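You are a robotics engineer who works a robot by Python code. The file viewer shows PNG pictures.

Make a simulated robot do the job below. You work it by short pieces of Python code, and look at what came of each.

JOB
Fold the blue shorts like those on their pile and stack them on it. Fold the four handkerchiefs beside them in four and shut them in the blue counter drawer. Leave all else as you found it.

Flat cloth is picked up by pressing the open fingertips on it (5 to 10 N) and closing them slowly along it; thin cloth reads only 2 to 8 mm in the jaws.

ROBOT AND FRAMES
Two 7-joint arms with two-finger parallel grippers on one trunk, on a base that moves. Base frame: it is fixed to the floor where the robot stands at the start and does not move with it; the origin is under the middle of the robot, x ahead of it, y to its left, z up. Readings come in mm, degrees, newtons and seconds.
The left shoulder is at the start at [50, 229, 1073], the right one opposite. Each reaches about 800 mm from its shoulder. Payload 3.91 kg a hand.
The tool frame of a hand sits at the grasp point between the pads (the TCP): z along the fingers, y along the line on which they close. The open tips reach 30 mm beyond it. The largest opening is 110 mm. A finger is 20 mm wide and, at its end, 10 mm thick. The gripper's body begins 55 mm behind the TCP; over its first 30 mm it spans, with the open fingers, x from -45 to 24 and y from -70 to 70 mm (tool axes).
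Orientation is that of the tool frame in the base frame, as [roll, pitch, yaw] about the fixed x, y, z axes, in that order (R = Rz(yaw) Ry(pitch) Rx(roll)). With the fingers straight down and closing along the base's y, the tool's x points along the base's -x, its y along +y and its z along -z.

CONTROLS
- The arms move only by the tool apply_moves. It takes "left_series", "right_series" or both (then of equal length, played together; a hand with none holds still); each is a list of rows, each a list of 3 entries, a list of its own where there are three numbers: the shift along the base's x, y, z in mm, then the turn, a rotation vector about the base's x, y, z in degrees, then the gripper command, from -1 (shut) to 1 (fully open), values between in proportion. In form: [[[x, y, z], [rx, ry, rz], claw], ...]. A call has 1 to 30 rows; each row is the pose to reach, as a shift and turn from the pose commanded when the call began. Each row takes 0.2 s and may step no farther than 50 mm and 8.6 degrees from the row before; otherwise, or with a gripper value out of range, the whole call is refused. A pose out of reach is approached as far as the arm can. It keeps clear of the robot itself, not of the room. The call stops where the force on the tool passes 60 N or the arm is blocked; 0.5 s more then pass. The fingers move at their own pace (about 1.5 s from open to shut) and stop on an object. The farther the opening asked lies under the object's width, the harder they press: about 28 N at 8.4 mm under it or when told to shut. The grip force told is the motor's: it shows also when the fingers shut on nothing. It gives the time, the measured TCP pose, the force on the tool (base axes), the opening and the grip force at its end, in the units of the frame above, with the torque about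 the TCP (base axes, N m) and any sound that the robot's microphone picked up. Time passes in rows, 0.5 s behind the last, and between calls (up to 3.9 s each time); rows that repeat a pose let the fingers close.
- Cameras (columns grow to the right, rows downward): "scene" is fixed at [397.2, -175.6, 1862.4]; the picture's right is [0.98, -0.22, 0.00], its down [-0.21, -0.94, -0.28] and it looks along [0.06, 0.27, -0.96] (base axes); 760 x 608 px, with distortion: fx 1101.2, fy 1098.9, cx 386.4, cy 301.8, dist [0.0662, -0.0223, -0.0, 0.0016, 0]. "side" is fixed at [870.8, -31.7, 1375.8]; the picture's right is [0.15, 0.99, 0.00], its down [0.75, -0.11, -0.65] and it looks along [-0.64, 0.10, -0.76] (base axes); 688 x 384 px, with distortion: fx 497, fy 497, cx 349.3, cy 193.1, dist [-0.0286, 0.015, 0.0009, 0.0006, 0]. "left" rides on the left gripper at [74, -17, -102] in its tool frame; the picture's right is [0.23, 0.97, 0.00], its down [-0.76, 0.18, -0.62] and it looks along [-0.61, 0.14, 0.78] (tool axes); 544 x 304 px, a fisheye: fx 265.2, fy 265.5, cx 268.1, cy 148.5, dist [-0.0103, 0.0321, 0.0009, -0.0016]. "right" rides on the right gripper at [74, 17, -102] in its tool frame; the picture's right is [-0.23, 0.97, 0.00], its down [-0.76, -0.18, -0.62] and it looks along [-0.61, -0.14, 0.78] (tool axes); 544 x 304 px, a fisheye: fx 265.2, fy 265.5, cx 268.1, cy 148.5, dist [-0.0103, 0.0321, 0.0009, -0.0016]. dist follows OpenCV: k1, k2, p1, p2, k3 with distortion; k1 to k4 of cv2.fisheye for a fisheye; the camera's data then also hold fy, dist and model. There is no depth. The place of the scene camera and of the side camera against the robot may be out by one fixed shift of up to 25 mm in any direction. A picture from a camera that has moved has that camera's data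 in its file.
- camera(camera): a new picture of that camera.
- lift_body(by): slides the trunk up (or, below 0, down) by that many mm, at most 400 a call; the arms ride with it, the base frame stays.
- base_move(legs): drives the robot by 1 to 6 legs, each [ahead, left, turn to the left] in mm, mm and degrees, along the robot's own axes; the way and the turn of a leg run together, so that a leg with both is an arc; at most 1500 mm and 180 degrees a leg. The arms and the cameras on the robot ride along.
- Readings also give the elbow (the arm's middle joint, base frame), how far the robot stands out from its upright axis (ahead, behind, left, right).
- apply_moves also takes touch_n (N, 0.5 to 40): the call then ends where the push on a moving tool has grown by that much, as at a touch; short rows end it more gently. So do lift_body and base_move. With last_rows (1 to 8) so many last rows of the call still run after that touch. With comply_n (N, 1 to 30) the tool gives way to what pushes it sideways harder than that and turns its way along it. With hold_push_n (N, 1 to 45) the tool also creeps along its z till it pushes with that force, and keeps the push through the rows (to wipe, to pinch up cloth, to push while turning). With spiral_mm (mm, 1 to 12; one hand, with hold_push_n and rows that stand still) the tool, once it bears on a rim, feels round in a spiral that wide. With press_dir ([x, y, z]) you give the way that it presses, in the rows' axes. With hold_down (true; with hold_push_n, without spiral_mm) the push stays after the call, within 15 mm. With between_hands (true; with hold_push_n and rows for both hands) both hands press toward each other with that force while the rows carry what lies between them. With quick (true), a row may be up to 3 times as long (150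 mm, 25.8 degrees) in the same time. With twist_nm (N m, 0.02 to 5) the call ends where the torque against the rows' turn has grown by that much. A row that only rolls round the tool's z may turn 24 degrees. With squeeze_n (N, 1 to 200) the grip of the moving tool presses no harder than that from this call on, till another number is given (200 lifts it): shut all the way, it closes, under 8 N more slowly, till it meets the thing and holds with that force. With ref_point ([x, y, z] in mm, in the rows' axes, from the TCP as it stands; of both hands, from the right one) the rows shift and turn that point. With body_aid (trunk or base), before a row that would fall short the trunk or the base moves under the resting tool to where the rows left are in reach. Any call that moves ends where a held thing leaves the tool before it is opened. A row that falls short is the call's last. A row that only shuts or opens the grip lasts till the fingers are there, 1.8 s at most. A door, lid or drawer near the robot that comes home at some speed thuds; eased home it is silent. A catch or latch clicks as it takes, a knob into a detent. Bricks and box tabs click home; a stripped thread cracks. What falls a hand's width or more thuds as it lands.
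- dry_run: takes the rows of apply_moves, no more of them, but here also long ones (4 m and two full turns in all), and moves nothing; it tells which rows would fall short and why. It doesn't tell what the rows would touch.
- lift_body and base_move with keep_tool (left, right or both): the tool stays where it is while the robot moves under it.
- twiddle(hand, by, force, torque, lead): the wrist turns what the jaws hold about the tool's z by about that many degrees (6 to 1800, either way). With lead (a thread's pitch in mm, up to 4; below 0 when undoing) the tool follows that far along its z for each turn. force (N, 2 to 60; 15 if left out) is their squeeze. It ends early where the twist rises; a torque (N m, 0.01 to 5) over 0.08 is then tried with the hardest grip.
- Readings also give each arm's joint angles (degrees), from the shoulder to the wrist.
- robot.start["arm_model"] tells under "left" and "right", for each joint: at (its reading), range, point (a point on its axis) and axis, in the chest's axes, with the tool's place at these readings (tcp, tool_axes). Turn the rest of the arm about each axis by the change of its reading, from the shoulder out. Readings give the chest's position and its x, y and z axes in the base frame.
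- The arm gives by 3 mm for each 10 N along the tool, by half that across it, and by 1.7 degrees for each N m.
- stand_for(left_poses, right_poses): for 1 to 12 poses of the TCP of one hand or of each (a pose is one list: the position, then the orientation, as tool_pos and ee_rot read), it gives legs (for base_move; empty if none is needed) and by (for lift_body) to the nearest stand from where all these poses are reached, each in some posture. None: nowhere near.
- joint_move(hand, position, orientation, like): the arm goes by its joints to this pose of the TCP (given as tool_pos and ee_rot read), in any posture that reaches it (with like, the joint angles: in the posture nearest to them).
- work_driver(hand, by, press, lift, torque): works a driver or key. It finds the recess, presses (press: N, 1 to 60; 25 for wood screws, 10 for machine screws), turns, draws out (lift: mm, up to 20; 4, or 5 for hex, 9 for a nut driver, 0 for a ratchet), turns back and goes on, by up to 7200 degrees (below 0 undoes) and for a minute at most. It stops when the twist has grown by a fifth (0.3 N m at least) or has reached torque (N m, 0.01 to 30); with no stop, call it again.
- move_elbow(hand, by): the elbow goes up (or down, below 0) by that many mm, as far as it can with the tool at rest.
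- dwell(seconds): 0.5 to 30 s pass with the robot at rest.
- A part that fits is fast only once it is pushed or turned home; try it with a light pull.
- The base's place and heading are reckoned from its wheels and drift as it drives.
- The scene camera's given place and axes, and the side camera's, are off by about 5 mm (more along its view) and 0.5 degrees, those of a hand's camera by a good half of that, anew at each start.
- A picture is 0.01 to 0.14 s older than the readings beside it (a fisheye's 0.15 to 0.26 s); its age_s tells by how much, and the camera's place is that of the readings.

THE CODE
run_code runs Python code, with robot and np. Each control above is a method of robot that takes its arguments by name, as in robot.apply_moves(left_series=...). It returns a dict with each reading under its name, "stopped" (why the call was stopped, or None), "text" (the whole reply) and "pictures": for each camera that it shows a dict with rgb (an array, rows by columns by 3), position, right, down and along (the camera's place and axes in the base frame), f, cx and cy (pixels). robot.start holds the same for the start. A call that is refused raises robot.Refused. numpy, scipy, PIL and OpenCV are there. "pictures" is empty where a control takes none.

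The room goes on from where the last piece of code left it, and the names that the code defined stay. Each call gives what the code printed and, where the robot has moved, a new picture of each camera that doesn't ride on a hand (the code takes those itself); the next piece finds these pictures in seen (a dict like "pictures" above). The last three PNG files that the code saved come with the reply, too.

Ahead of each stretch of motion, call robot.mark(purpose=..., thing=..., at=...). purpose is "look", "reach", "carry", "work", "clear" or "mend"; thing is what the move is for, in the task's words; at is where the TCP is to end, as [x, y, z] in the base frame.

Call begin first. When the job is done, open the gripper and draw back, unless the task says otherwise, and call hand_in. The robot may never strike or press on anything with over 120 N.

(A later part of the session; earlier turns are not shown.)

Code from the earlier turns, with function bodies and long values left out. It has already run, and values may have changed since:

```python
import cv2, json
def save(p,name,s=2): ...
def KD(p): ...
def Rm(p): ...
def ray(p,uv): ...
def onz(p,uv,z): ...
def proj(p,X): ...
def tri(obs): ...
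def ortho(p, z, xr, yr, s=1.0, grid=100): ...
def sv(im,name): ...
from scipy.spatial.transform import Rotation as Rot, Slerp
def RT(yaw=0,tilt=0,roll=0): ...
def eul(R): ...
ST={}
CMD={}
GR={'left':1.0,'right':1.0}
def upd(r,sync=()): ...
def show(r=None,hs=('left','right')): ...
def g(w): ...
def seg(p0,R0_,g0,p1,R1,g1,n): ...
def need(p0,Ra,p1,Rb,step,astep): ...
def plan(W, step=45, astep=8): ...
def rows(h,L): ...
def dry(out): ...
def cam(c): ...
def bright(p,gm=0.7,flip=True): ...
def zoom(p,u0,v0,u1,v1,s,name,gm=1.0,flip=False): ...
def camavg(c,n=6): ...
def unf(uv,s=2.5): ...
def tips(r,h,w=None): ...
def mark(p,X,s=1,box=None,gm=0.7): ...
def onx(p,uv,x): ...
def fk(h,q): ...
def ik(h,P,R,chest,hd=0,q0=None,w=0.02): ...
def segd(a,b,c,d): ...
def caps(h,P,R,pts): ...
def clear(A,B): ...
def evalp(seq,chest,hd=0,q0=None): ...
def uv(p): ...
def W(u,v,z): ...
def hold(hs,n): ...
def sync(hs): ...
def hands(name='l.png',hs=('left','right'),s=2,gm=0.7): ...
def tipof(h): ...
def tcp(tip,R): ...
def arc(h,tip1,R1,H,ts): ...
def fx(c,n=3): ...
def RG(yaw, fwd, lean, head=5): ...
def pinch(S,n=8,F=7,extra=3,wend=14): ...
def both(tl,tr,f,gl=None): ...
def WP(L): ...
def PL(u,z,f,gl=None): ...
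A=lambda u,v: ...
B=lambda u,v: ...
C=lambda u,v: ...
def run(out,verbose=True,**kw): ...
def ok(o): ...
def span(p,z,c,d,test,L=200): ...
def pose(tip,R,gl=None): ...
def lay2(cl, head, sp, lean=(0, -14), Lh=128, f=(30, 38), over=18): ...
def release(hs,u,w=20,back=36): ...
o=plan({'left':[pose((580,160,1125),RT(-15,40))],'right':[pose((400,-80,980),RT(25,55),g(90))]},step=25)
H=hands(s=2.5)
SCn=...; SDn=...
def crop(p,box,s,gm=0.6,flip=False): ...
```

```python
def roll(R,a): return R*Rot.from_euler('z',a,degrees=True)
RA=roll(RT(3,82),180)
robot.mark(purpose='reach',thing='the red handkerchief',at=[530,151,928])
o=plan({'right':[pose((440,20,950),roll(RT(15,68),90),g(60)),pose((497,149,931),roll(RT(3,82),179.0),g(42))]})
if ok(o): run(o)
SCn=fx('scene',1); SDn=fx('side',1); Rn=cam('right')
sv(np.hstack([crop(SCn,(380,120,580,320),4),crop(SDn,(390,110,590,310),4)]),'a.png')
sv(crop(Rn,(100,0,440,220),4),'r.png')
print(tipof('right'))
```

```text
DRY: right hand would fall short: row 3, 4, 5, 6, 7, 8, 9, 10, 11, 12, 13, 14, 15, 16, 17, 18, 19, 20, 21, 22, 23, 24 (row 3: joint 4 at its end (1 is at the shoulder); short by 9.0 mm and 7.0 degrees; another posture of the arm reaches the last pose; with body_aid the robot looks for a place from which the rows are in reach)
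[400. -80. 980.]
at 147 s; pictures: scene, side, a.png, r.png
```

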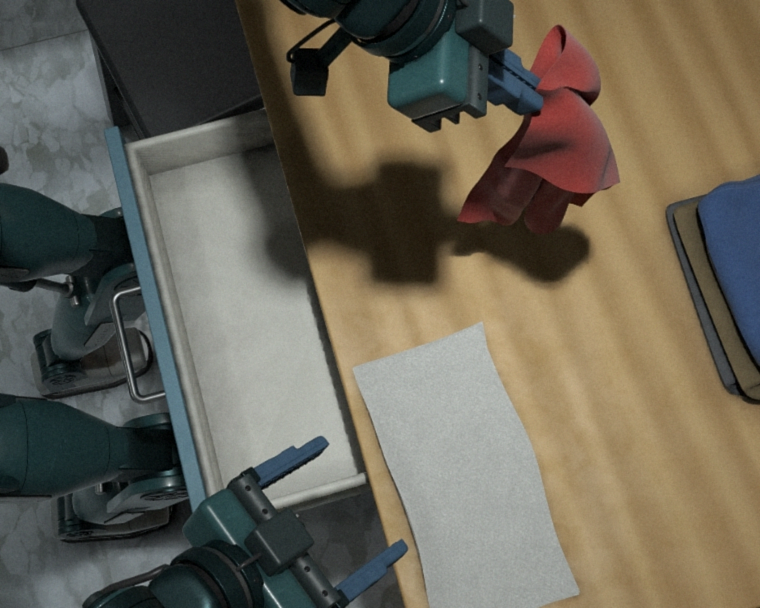

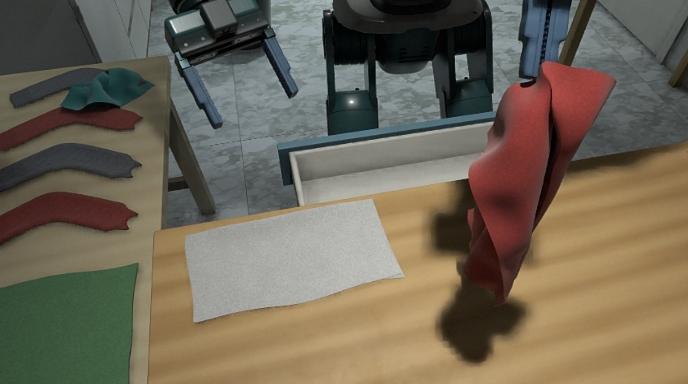

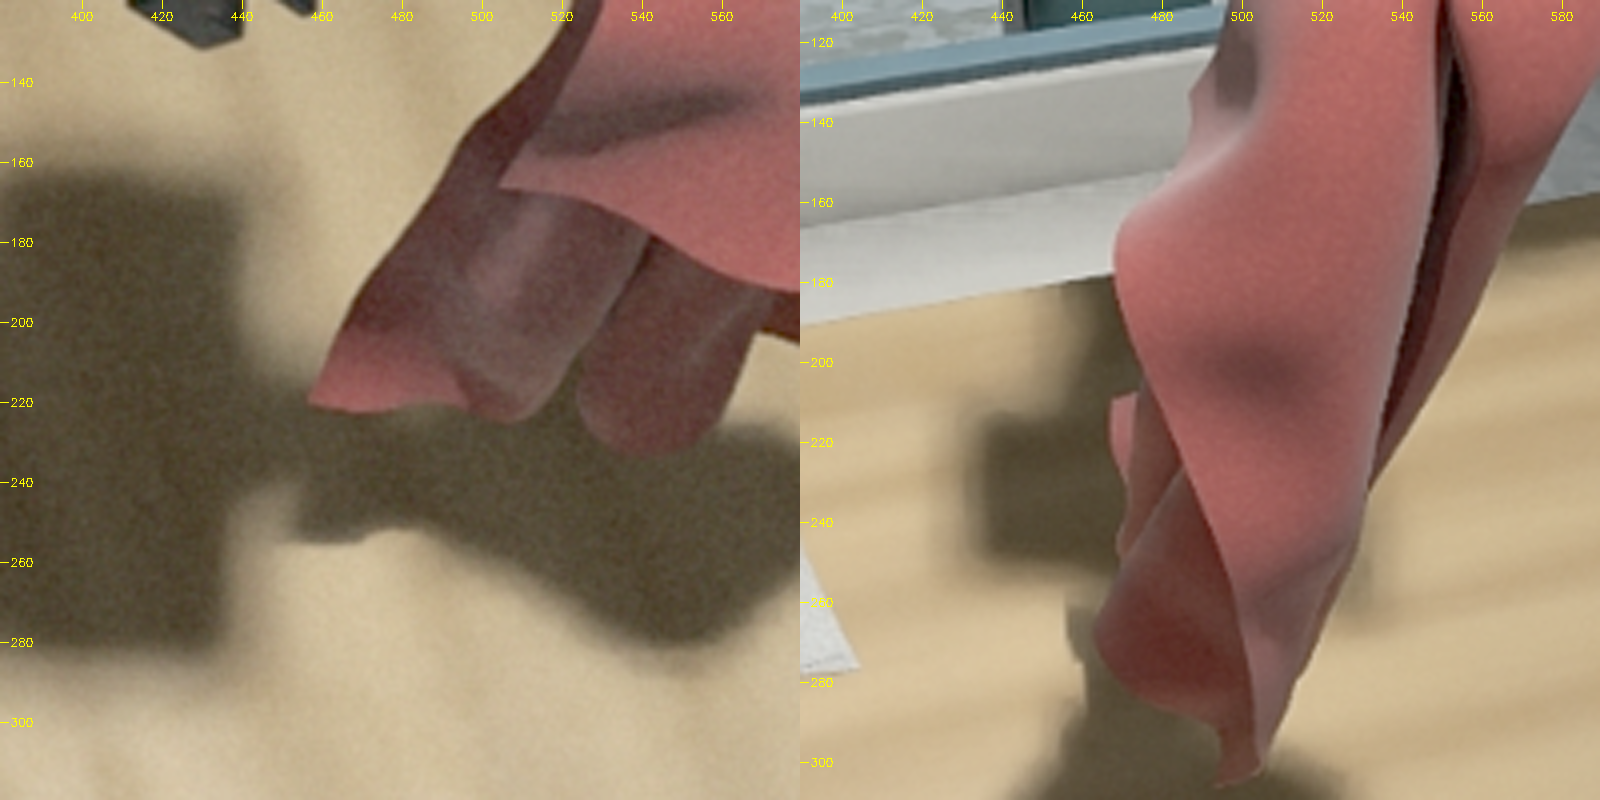

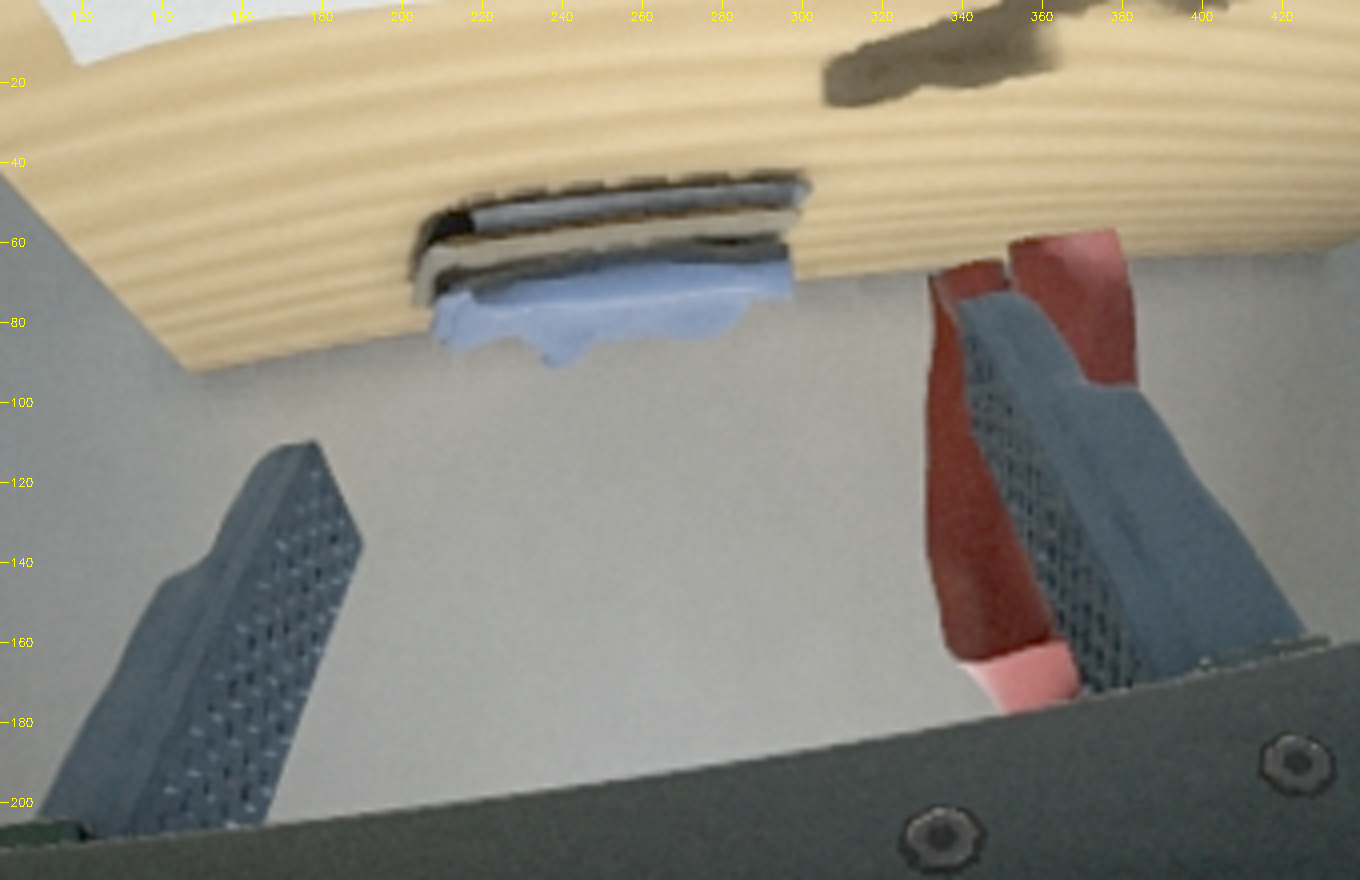

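```python
def ease(h,p1,R1,n):
    p0,Ra=CMD[h]; dv=(R1*Ra.inv()).as_rotvec(); return [(p0+(p1-p0)*s,Rot.from_rotvec(dv*s)*Ra,GR[h]) for s in (1-np.cos(np.pi*np.arange(1,n+1)/n))/2]
RA=roll(RT(3,80),179)
o=plan({'right':[pose((500,-30,960),roll(RT(15,62),70),g(60)),pose((570,149,935),RA,g(44))]})
n=len(o['right']); o['left']=ease('left',CMD['left'][0]+[80,0,0],CMD['left'][1],12); o['left']+=[o['left'][-1]]*(n-12)
robot.mark(purpose='reach',thing='the red handkerchief',at=[610,151,928])
if ok(o): run(o)
SCn=fx('scene',1); SDn=fx('side',1); Rn=cam('right')
sv(np.hstack([crop(SCn,(470,100,670,300),4),crop(SDn,(410,184,610,384),4)]),'a.png')
sv(crop(Rn,(100,0,440,220),4),'r.png')
print(tipof('right'))
```

```text
DRY: right hand would fall short: row 17, 18, 19, 20, 21, 22, 23, 24, 25 (row 17: the arm would meet the robot's body; short by 4.0 mm and 2.0 degrees; another posture of the arm reaches the last pose; with body_aid the robot looks for a place from which the rows are in reach)
[400. -80. 980.]
at 147 s; pictures: scene, side, a.png, r.png
```

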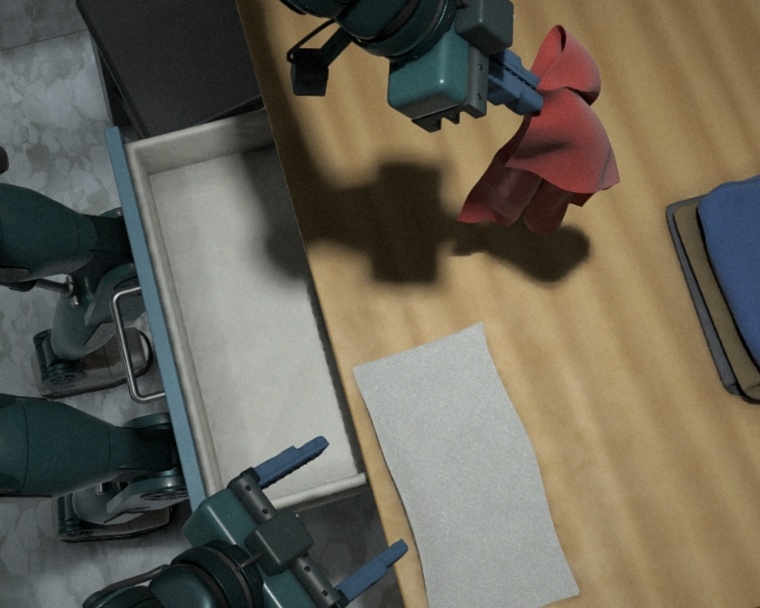

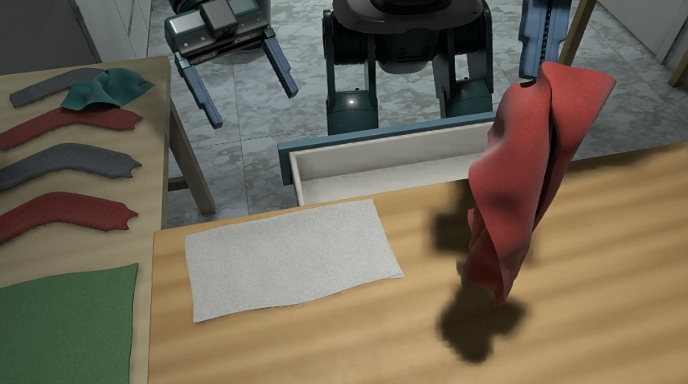

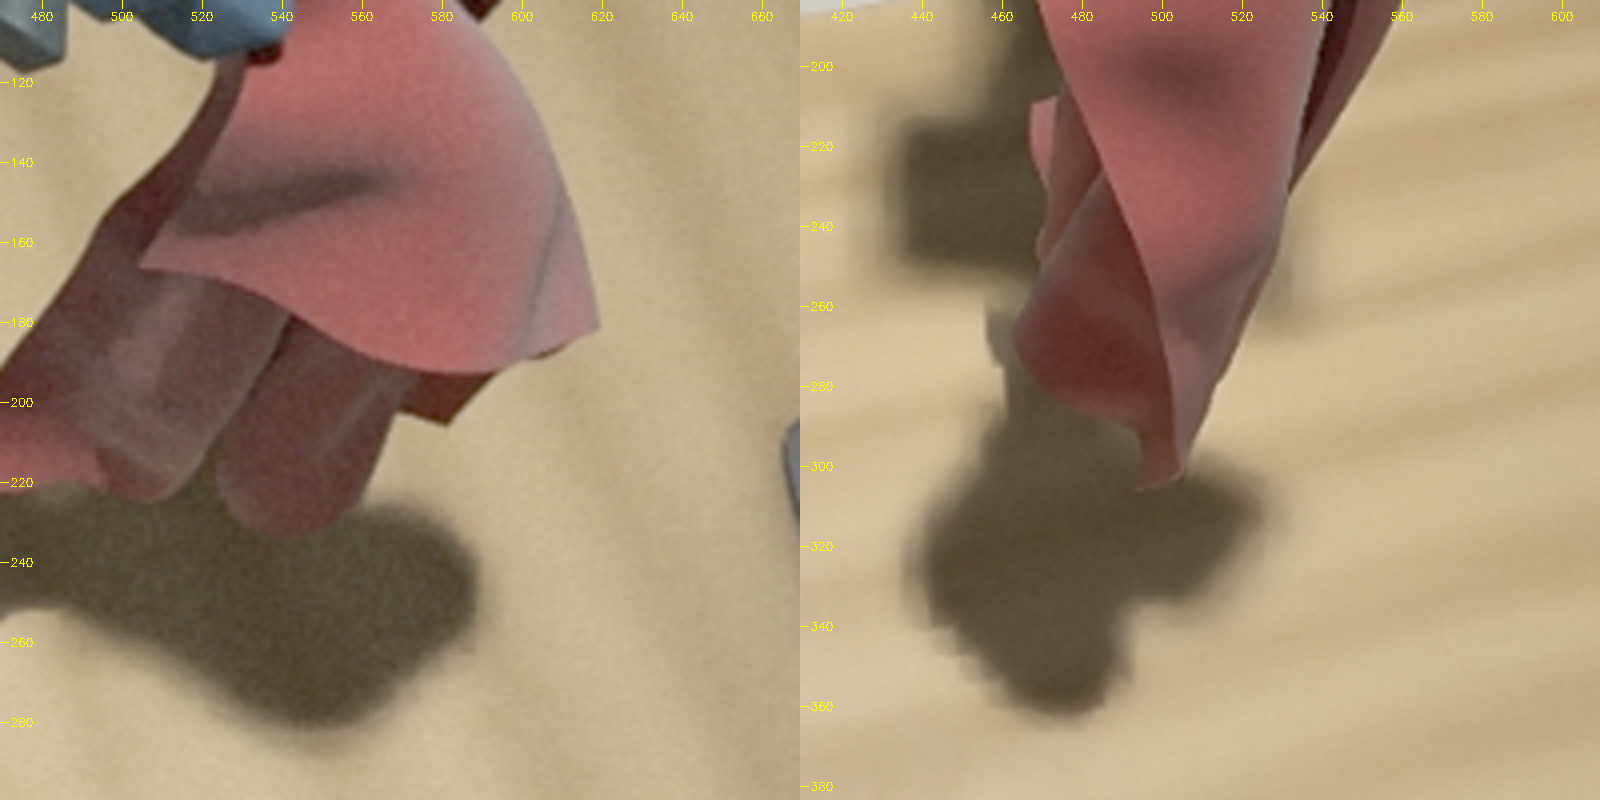

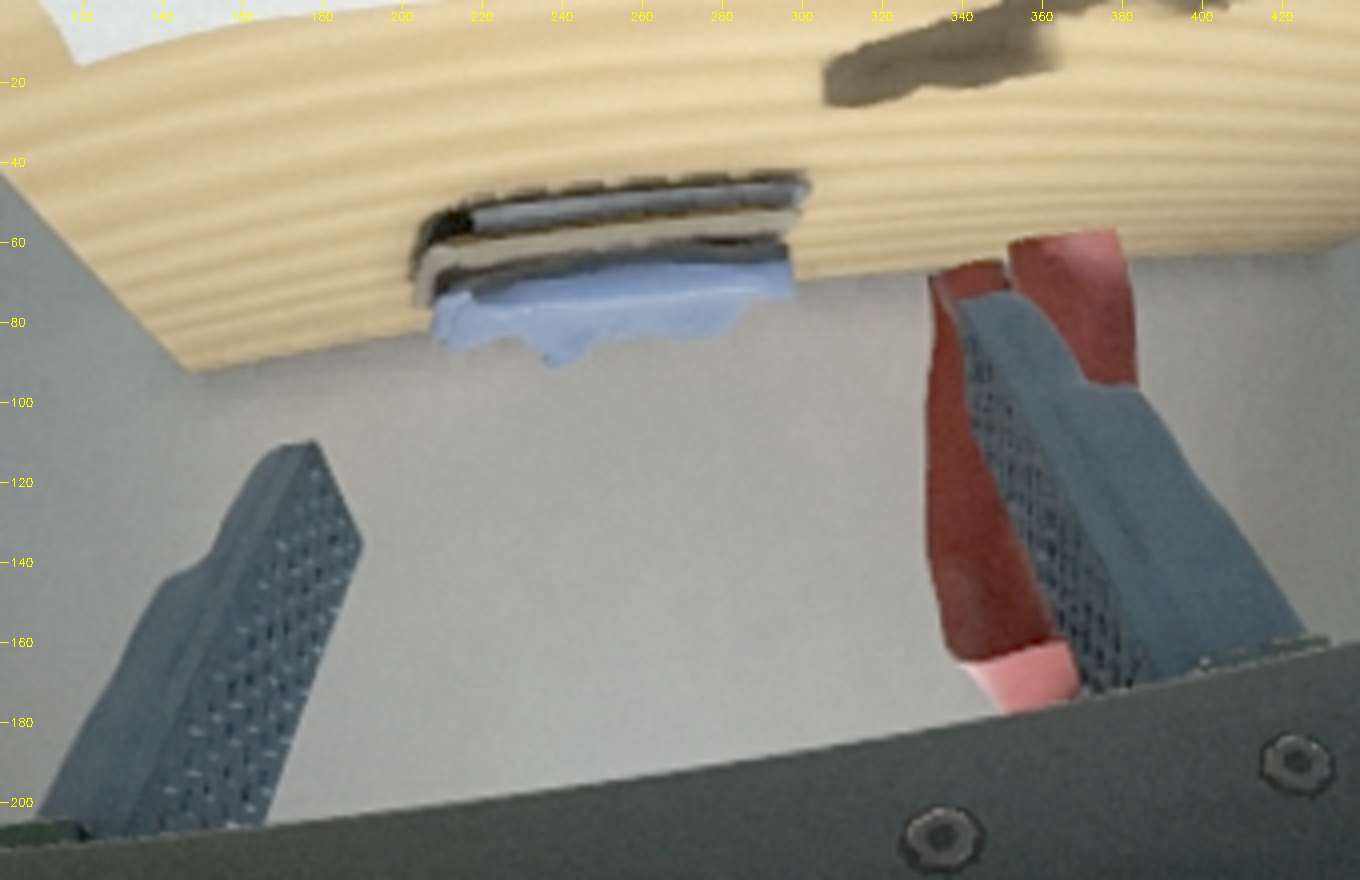

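```python
def drytxt(o):
    n=len(next(iter(o.values()))); idx=sorted(set(np.linspace(0,n-1,min(n,30)).round().astype(int)))
    return robot.dry_run(**{h+'_series':rows(h,[o[h][i] for i in idx]) for h in o})['text']
print(ST['right_joint angles'])
for sh in ([80,0,0],[80,-60,0],[80,-40,50]):
  for yaw,tilt in ((15,75),(25,70),(10,62)):
    RA=roll(RT(yaw,tilt),179); c=np.array([537,150,911.])+sh; ax=RA.apply([0,0,1]); G=c+[22,3,12]
    o=plan({'right':[pose((520,-40,960),roll(RT(22,52),70),g(60)),pose(G-ax*60,RA,g(44)),pose(G,RA)]})
    n=len(o['right']); o['left']=ease('left',CMD['left'][0]+sh,CMD['left'][1],12); o['left']+=[o['left'][-1]]*(n-12)
    print(sh,yaw,tilt,drytxt(o)[:170])
```

```text
[102.1, 112.9, -107.4, 143.1, -106.4, 35.3, -169.8]
[80, 0, 0] 15 75 right hand would fall short: row 22, 23, 24, 25, 26 (row 22: joint 5 at its end (1 is at the shoulder); short by 15.0 mm and 9.0 degrees; another posture of the arm reach
[80, 0, 0] 25 70 every row is in reach
[80, 0, 0] 10 62 right hand would fall short: row 24, 25, 26 (row 24: joint 5 at its end (1 is at the shoulder); short by 13.0 mm and 343.0 degrees; another posture of the arm reaches the
[80, -60, 0] 15 75 right hand would fall short: row 24, 25, 26 (row 24: joint 5, 7 at its end (1 is at the shoulder); short by 3.0 mm and 95.0 degrees; another posture of the arm reaches th
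[80, -60, 0] 25 70 every row is in reach
[80, -60, 0] 10 62 right hand would fall short: row 24, 25, 26 (row 24: joint 5 at its end (1 is at the shoulder); short by 11.0 mm and 338.0 degrees; another posture of the arm reaches the
[80, -40, 50] 15 75 right hand would fall short: row 23, 24, 25, 26 (row 23: joint 5 at its end (1 is at the shoulder); short by 8.0 mm and 6.0 degrees; another posture of the arm reaches th
[80, -40, 50] 25 70 every row is in reach
[80, -40, 50] 10 62 right hand would fall short: row 24, 25, 26 (row 24: joint 3, 7 at its end (1 is at the shoulder); short by 2.0 mm and 72.0 degrees; another posture of the arm reaches th
at 147 s; pictures: scene, side
```

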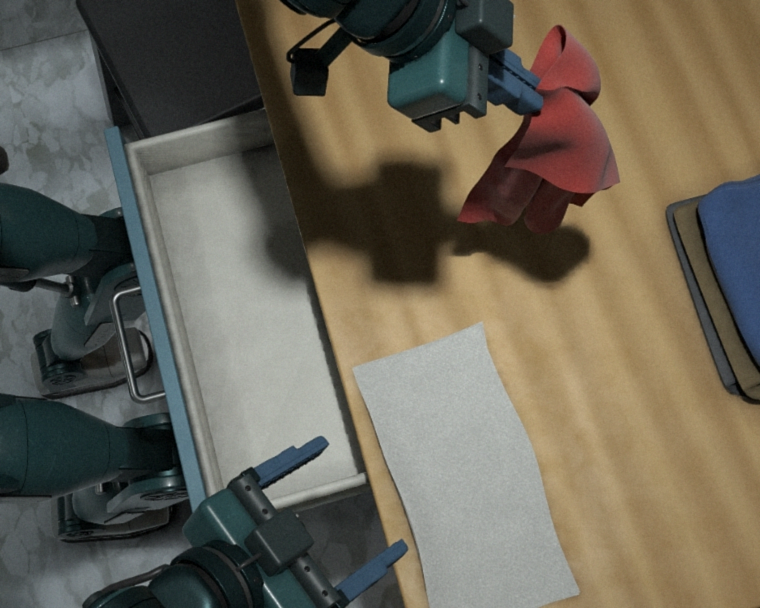

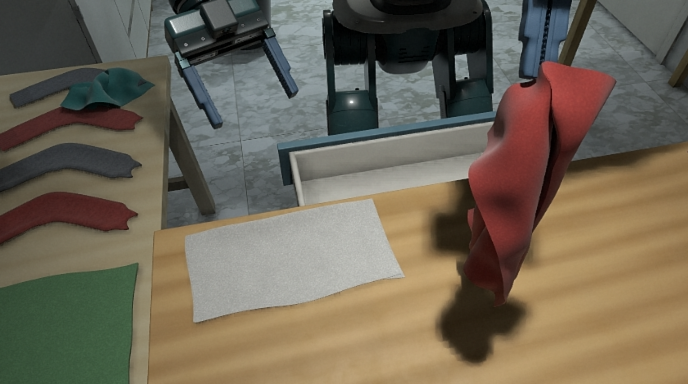

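```python
Rz30=Rot.from_euler('z',30,degrees=True); t1=np.array([640,160,1135.]); RL=Rz30*CMD['left'][1]
c=t1+Rz30.apply(np.array([537,150,911.])-[580,160,1125]); print(c)
RA=roll(RT(42,74),179); ax=RA.apply([0,0,1]); G=c+Rz30.apply([22,3,12])
o=plan({'right':[pose((520,-40,965),roll(RT(30,52),70),g(60)),pose(G-ax*62,RA,g(44))]})
n=len(o['right']); o['left']=ease('left',tcp(t1,RL),RL,13); o['left']+=[o['left'][-1]]*(n-13)
o2={'right':o['right']+[(tcp(G,RA),RA,g(44))],'left':o['left']+[o['left'][-1]]}
if ok(o2):
    run(o)
    SCn=fx('scene',1); SDn=fx('side',1); Rn=cam('right')
    sv(np.hstack([crop(SCn,(450,120,650,320),4),crop(SDn,(380,164,580,364),4)]),'a.png')
    sv(crop(Rn,(100,0,440,220),4),'r.png')
print(tipof('right'))
```

```text
[607.76090764 129.83974596 921.        ]
right pos [559.1, 84.9, 954.9] rot [176.7, -74.1, 45.5] F [-0.1, -0.6, -2.0] w 44.8 gf 0.0 elb [214.1, -252.0, 1028.1]
left pos [621.4, 154.4, 1155.9] rot [-179.9, 39.8, -165.2] F [-0.3, 0.0, -0.2] w 1.7 gf 28.1 elb [356.0, 366.1, 1204.0]
  > left joints allow a turn about the tool's z of: [240.0, -110.0]
  > right joints allow a turn about the tool's z of: [210.0, -230.0]
  > stops so far: 1
[581.02335389 103.55882564 950.08951606]
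at 153 s; pictures: scene, side, a.png, r.png
```

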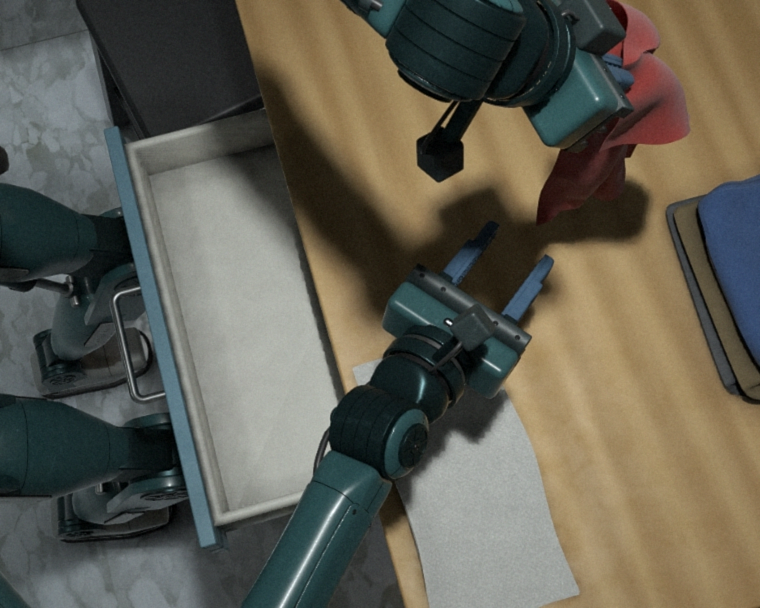

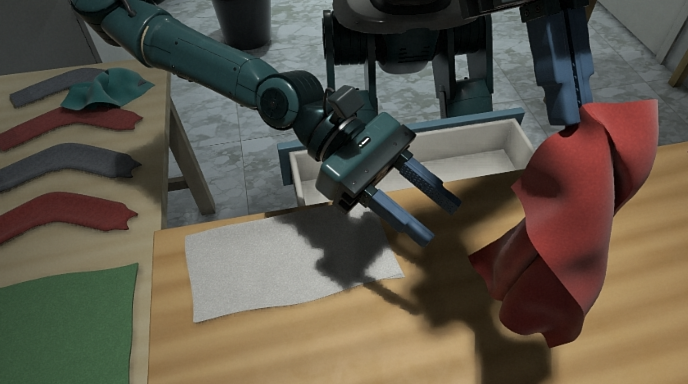

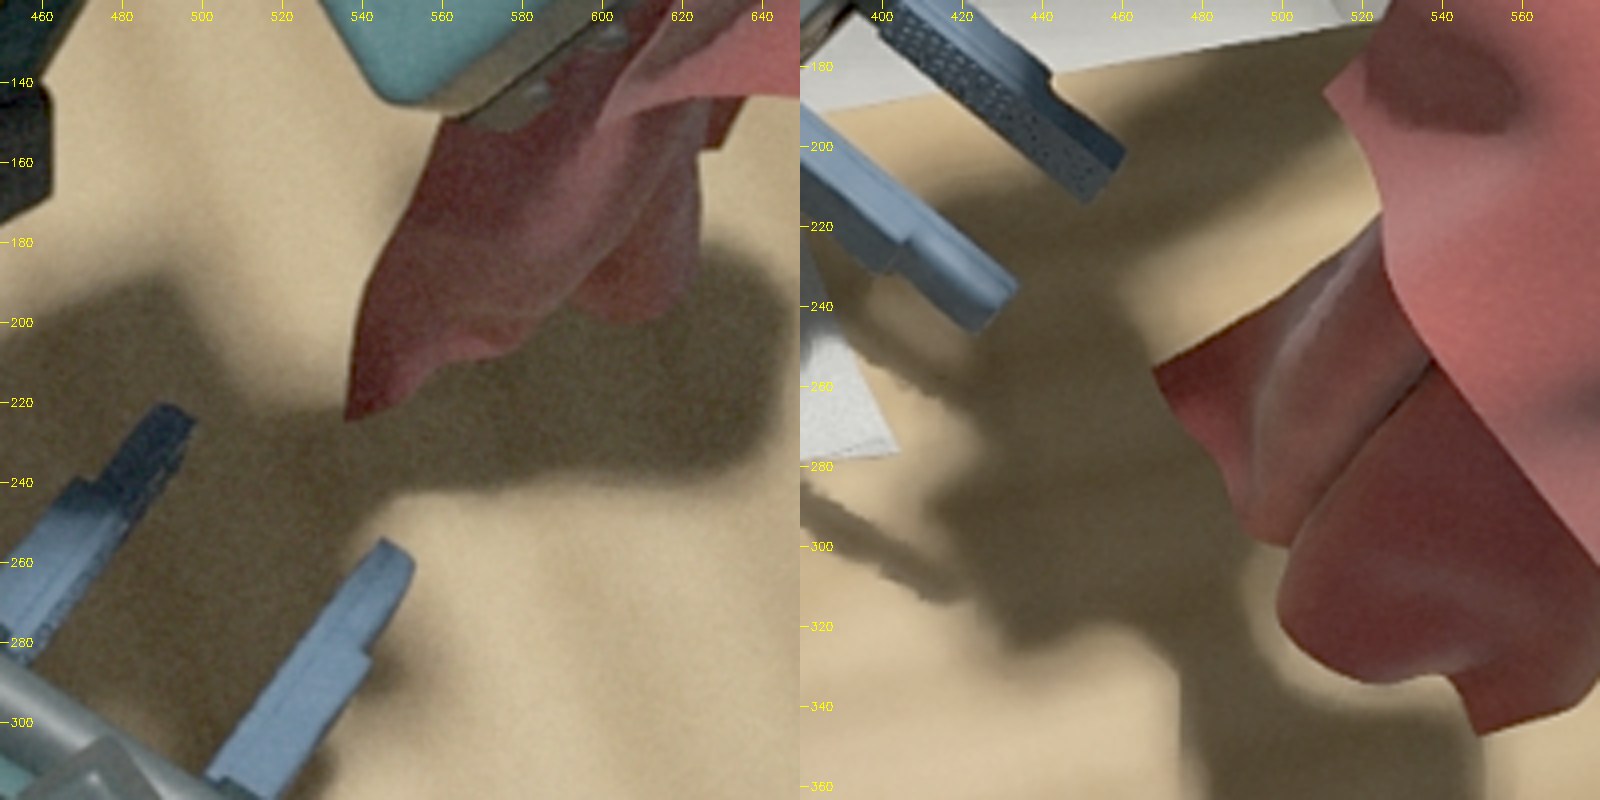

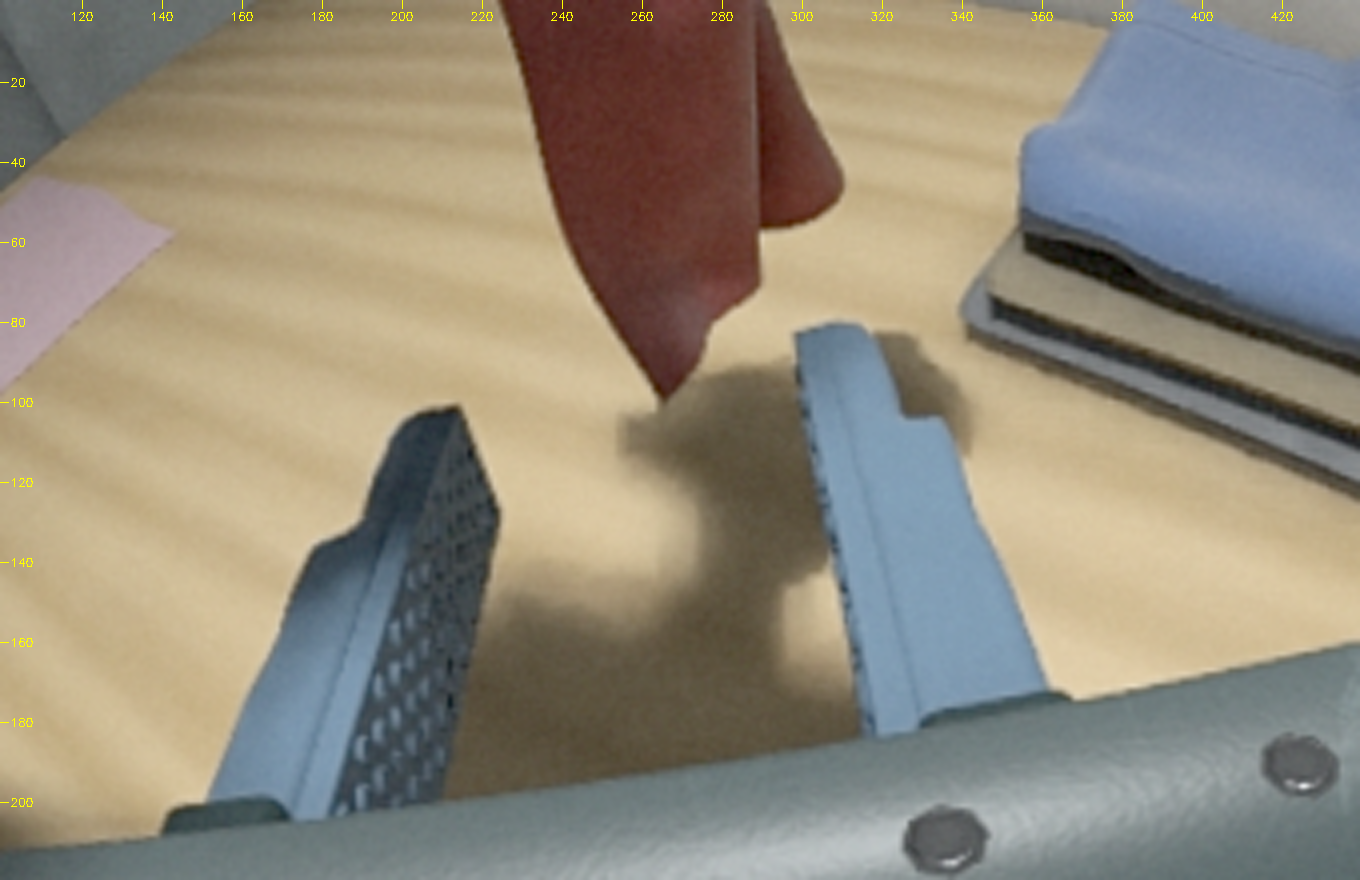

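```python
c,e=tri([(SCn,(536,224.5)),(SDn,(468,256))]);print('corner',c,e, tri([(SCn,(536,224.5)),(SDn,(468,256)),(Rn,(265.5,100))]))
f1=tri([(SCn,(495,224)),(SDn,(455,208))])[0]; f2=tri([(SCn,(545,256)),(SDn,(429,240))])[0]; print('tips seen',f1,f2,(f1+f2)/2,'told',tipof('right'), ST['right_tool_pos']+RA.apply([0,0,30]))
off=tipof('right')-(f1+f2)/2
G=c+off+ax*24*np.array([1,1,0])/np.linalg.norm(ax[:2])+[0,0,10]; print(G)
o=plan({'right':[pose(G,RA)]},step=13); o['right']+=[(o['right'][-1][0],RA,-1.0)]
if np.linalg.norm(off)<14 and ok(o):
    run(o)
    SCn=fx('scene',1); SDn=fx('side',1); Rn=cam('right')
    sv(np.hstack([crop(SCn,(450,120,650,320),4),crop(SDn,(380,164,580,364),4)]),'a.png')
    sv(crop(Rn,(100,0,440,220),4),'r.png')
```

```text
corner [603.8 128.7 918.8] [0.1, 0.1] (array([603.4, 129.5, 920. ]), [1.3, 1.3, 2.5])
tips seen [562.1 124.1 950.4] [597.1  86.7 948.9] [579.6  105.4  949.65] told [581.02335389 103.55882564 950.08951606] [580.53069966 104.19628864 946.63087933]
[623.05882971 142.91796019 929.23951606]
right pos [600.8, 124.0, 934.2] rot [176.5, -74.1, 45.8] F [0.1, -0.6, -1.9] w 1.7 gf 28.2 elb [254.1, -211.8, 1005.0]
  > right joints allow a turn about the tool's z of: [220.0, -230.0]
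  > stops so far: 1
at 155 s; pictures: scene, side, a.png, r.png
```

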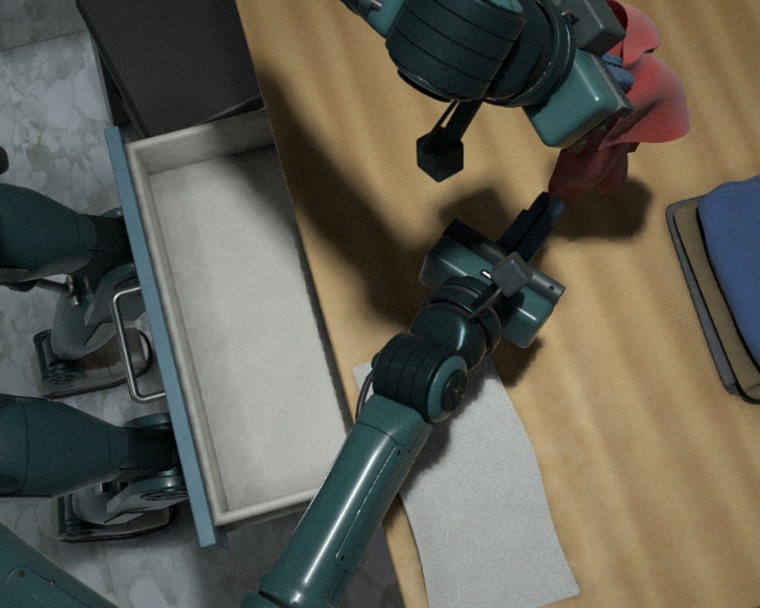

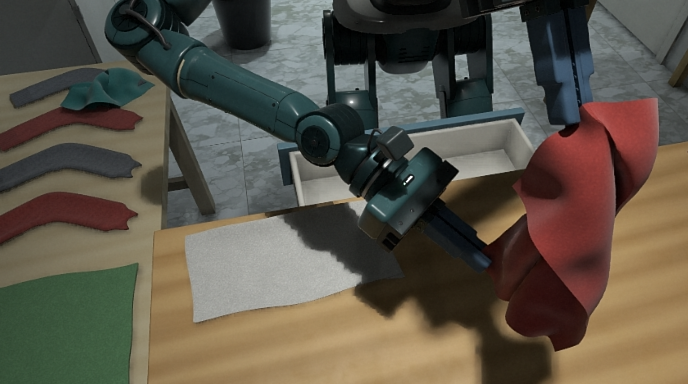

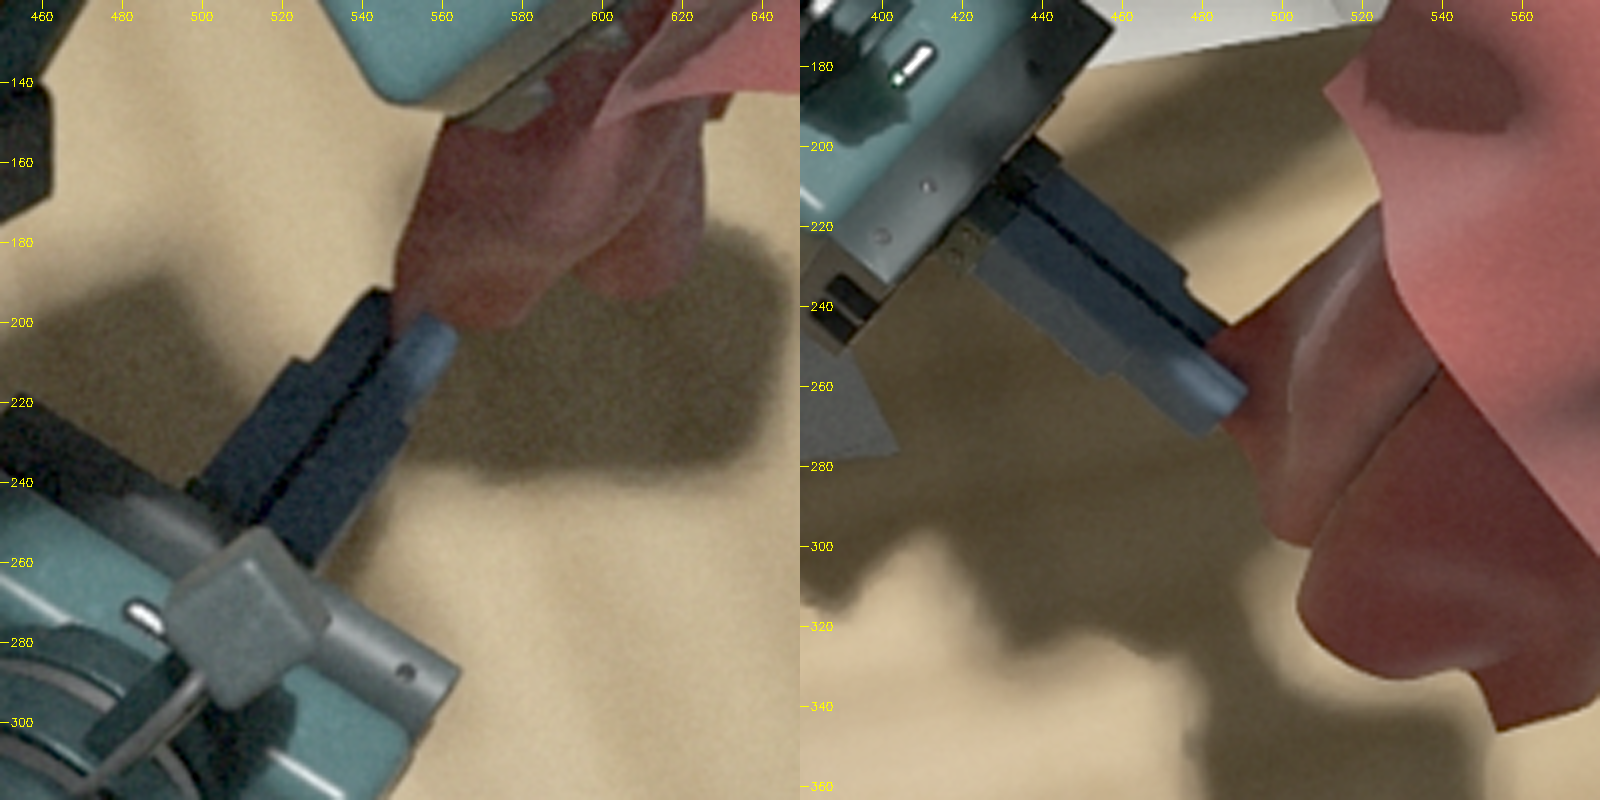

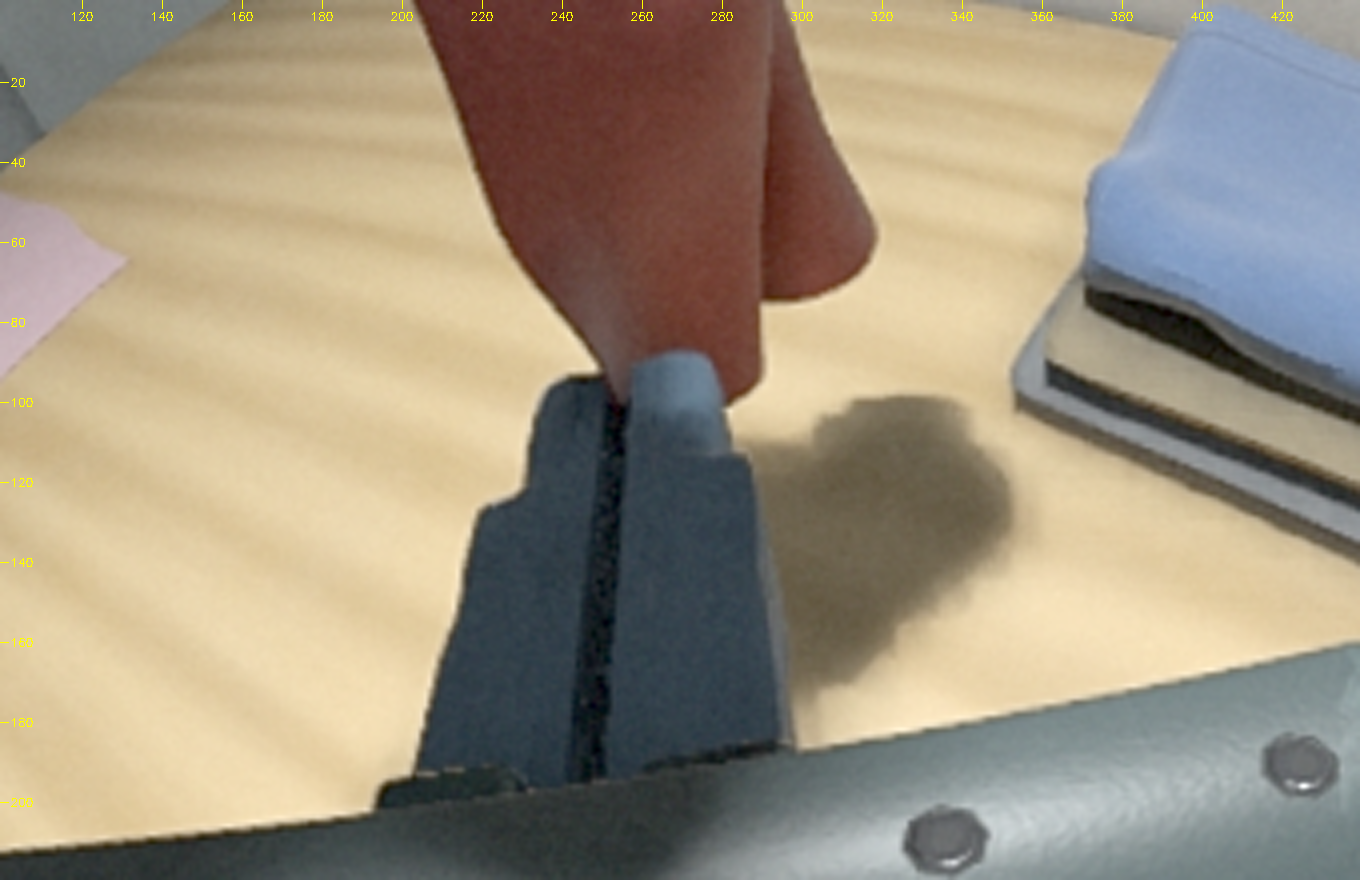

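```python
robot.mark(purpose='work',thing='the red handkerchief',at=[600,70,1200])
RR=RG(-90,35,-20,0)
o=plan({'right':[pose((612,95,1040),Rot.from_rotvec((RR*RA.inv()).as_rotvec()*0.5)*RA),pose((600,80,1185),RR)],
        'left':[pose((630,240,1135),RT(-15,40)),pose((600,265,1110),RT(-40,45))]},step=25)
if ok(o):
    run(o)
    SDa=fx('side',1);SCa=fx('scene',1)
    p,R=CMD['left']
    o={'left':[(p,R,g(30))]*2}; run(o,verbose=False)
    o=plan({'left':[pose((570,340,1080),RT(-50,55),g(44))]},step=25)
    if ok(o): run(o)
    sv(np.hstack([bright(SCa,0.7,False)[:384],bright(SDa,0.7,False)]),'b.png')
    SCn=fx('scene',1); SDn=fx('side',1); Ln=cam('left'); save(bright(Ln),'l.png',2)
```

```text
right pos [583.0, 70.3, 1205.2] rot [143.2, -16.1, 101.9] F [0.0, -0.8, -1.3] w 1.7 gf 27.9 elb [283.9, -194.0, 1241.0]
left pos [583.9, 277.8, 1129.2] rot [-179.8, 44.9, 140.2] F [-0.5, -0.4, -0.1] w 1.7 gf 27.7 elb [347.0, 595.0, 1126.2]
  > left joints allow a turn about the tool's z of: [190.0, -190.0]
  > right joints allow a turn about the tool's z of: [220.0, -120.0]
  > stops so far: 1
left pos [554.0, 358.1, 1095.1] rot [179.7, 54.9, 129.9] F [-0.4, -0.3, 0.1] w 43.7 gf 0.0 elb [275.1, 682.1, 1076.0]
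  > left joints allow a turn about the tool's z of: [170.0, -170.0]
  > stops so far: 1
at 162 s; pictures: scene, side, b.png, l.png
```

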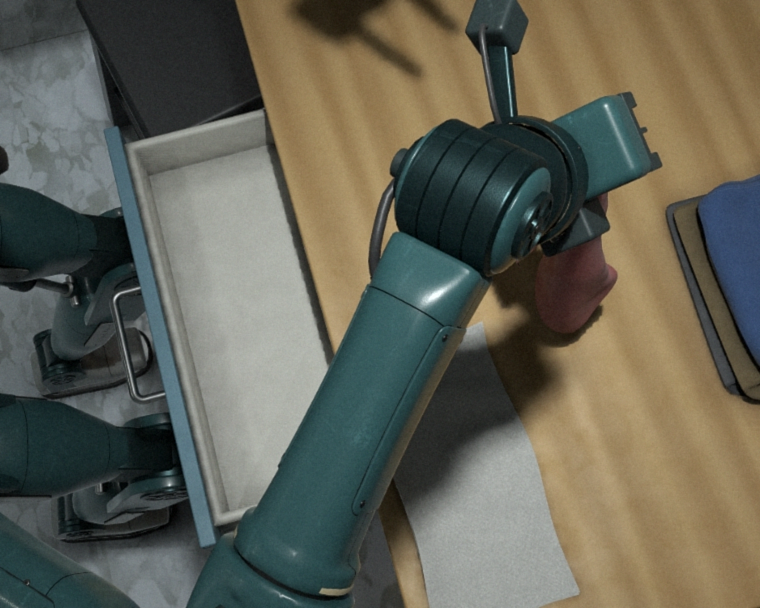

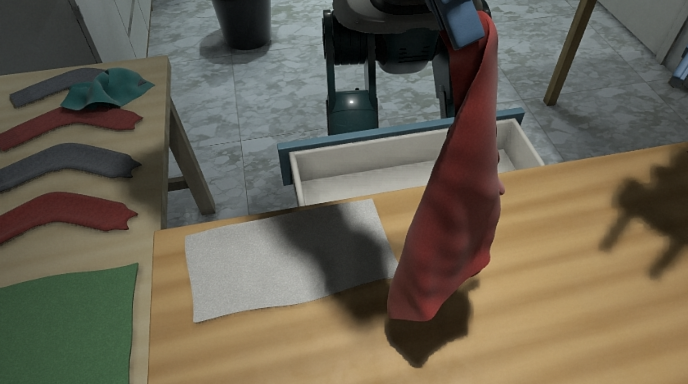

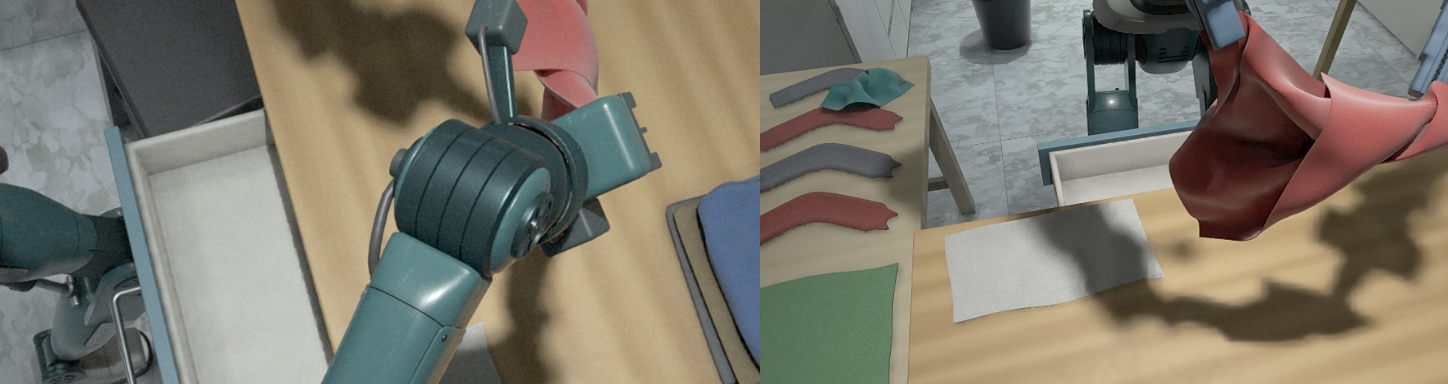

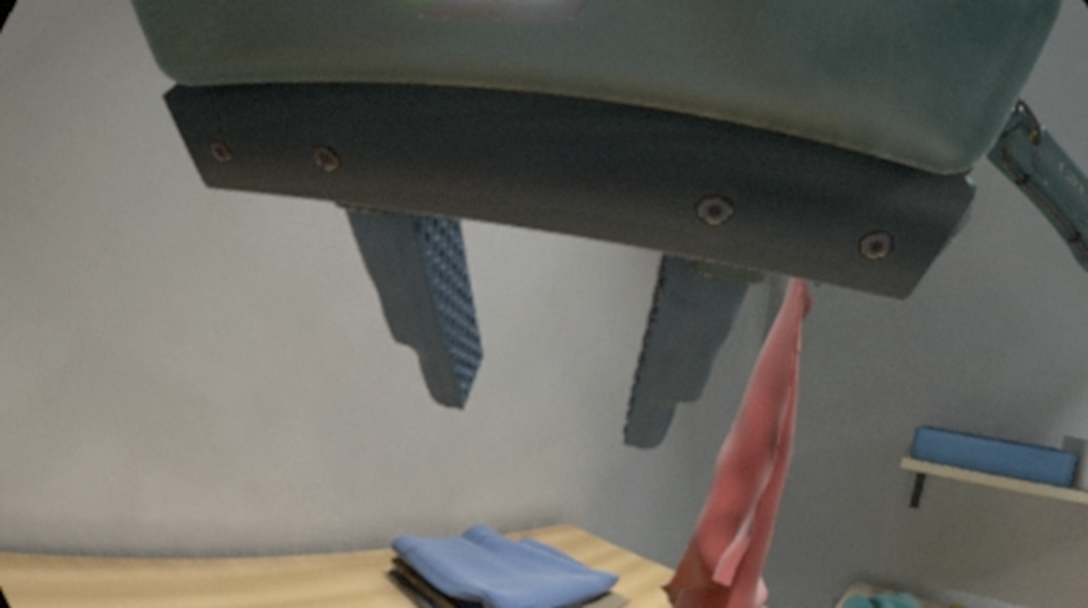

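```python
robot.mark(purpose='reach',thing='the red handkerchief',at=[590,130,960])
o=plan({'left':[pose((560,235,965),RT(-72,60),g(60))]},step=25)
if ok(o): run(o)
SCn=fx('scene',1); SDn=fx('side',1); Ln=cam('left'); Rn=cam('right')
sv(np.hstack([crop(SCn,(470,120,670,370),4),crop(SDn,(360,110,560,360),4)]),'a.png')
sv(np.vstack([crop(Ln,(0,0,544,304),2,0.7,True),crop(Rn,(0,0,544,304),2,0.7,True)]),'l.png')
```

```text
left pos [551.9, 258.8, 978.1] rot [179.6, 59.9, 107.6] F [-0.3, 0.0, -0.1] w 59.9 gf 0.1 elb [297.1, 625.1, 1005.9]
  > left joints allow a turn about the tool's z of: [140.0, -200.0]
  > stops so far: 1
at 165 s; pictures: scene, side, a.png, l.png
```

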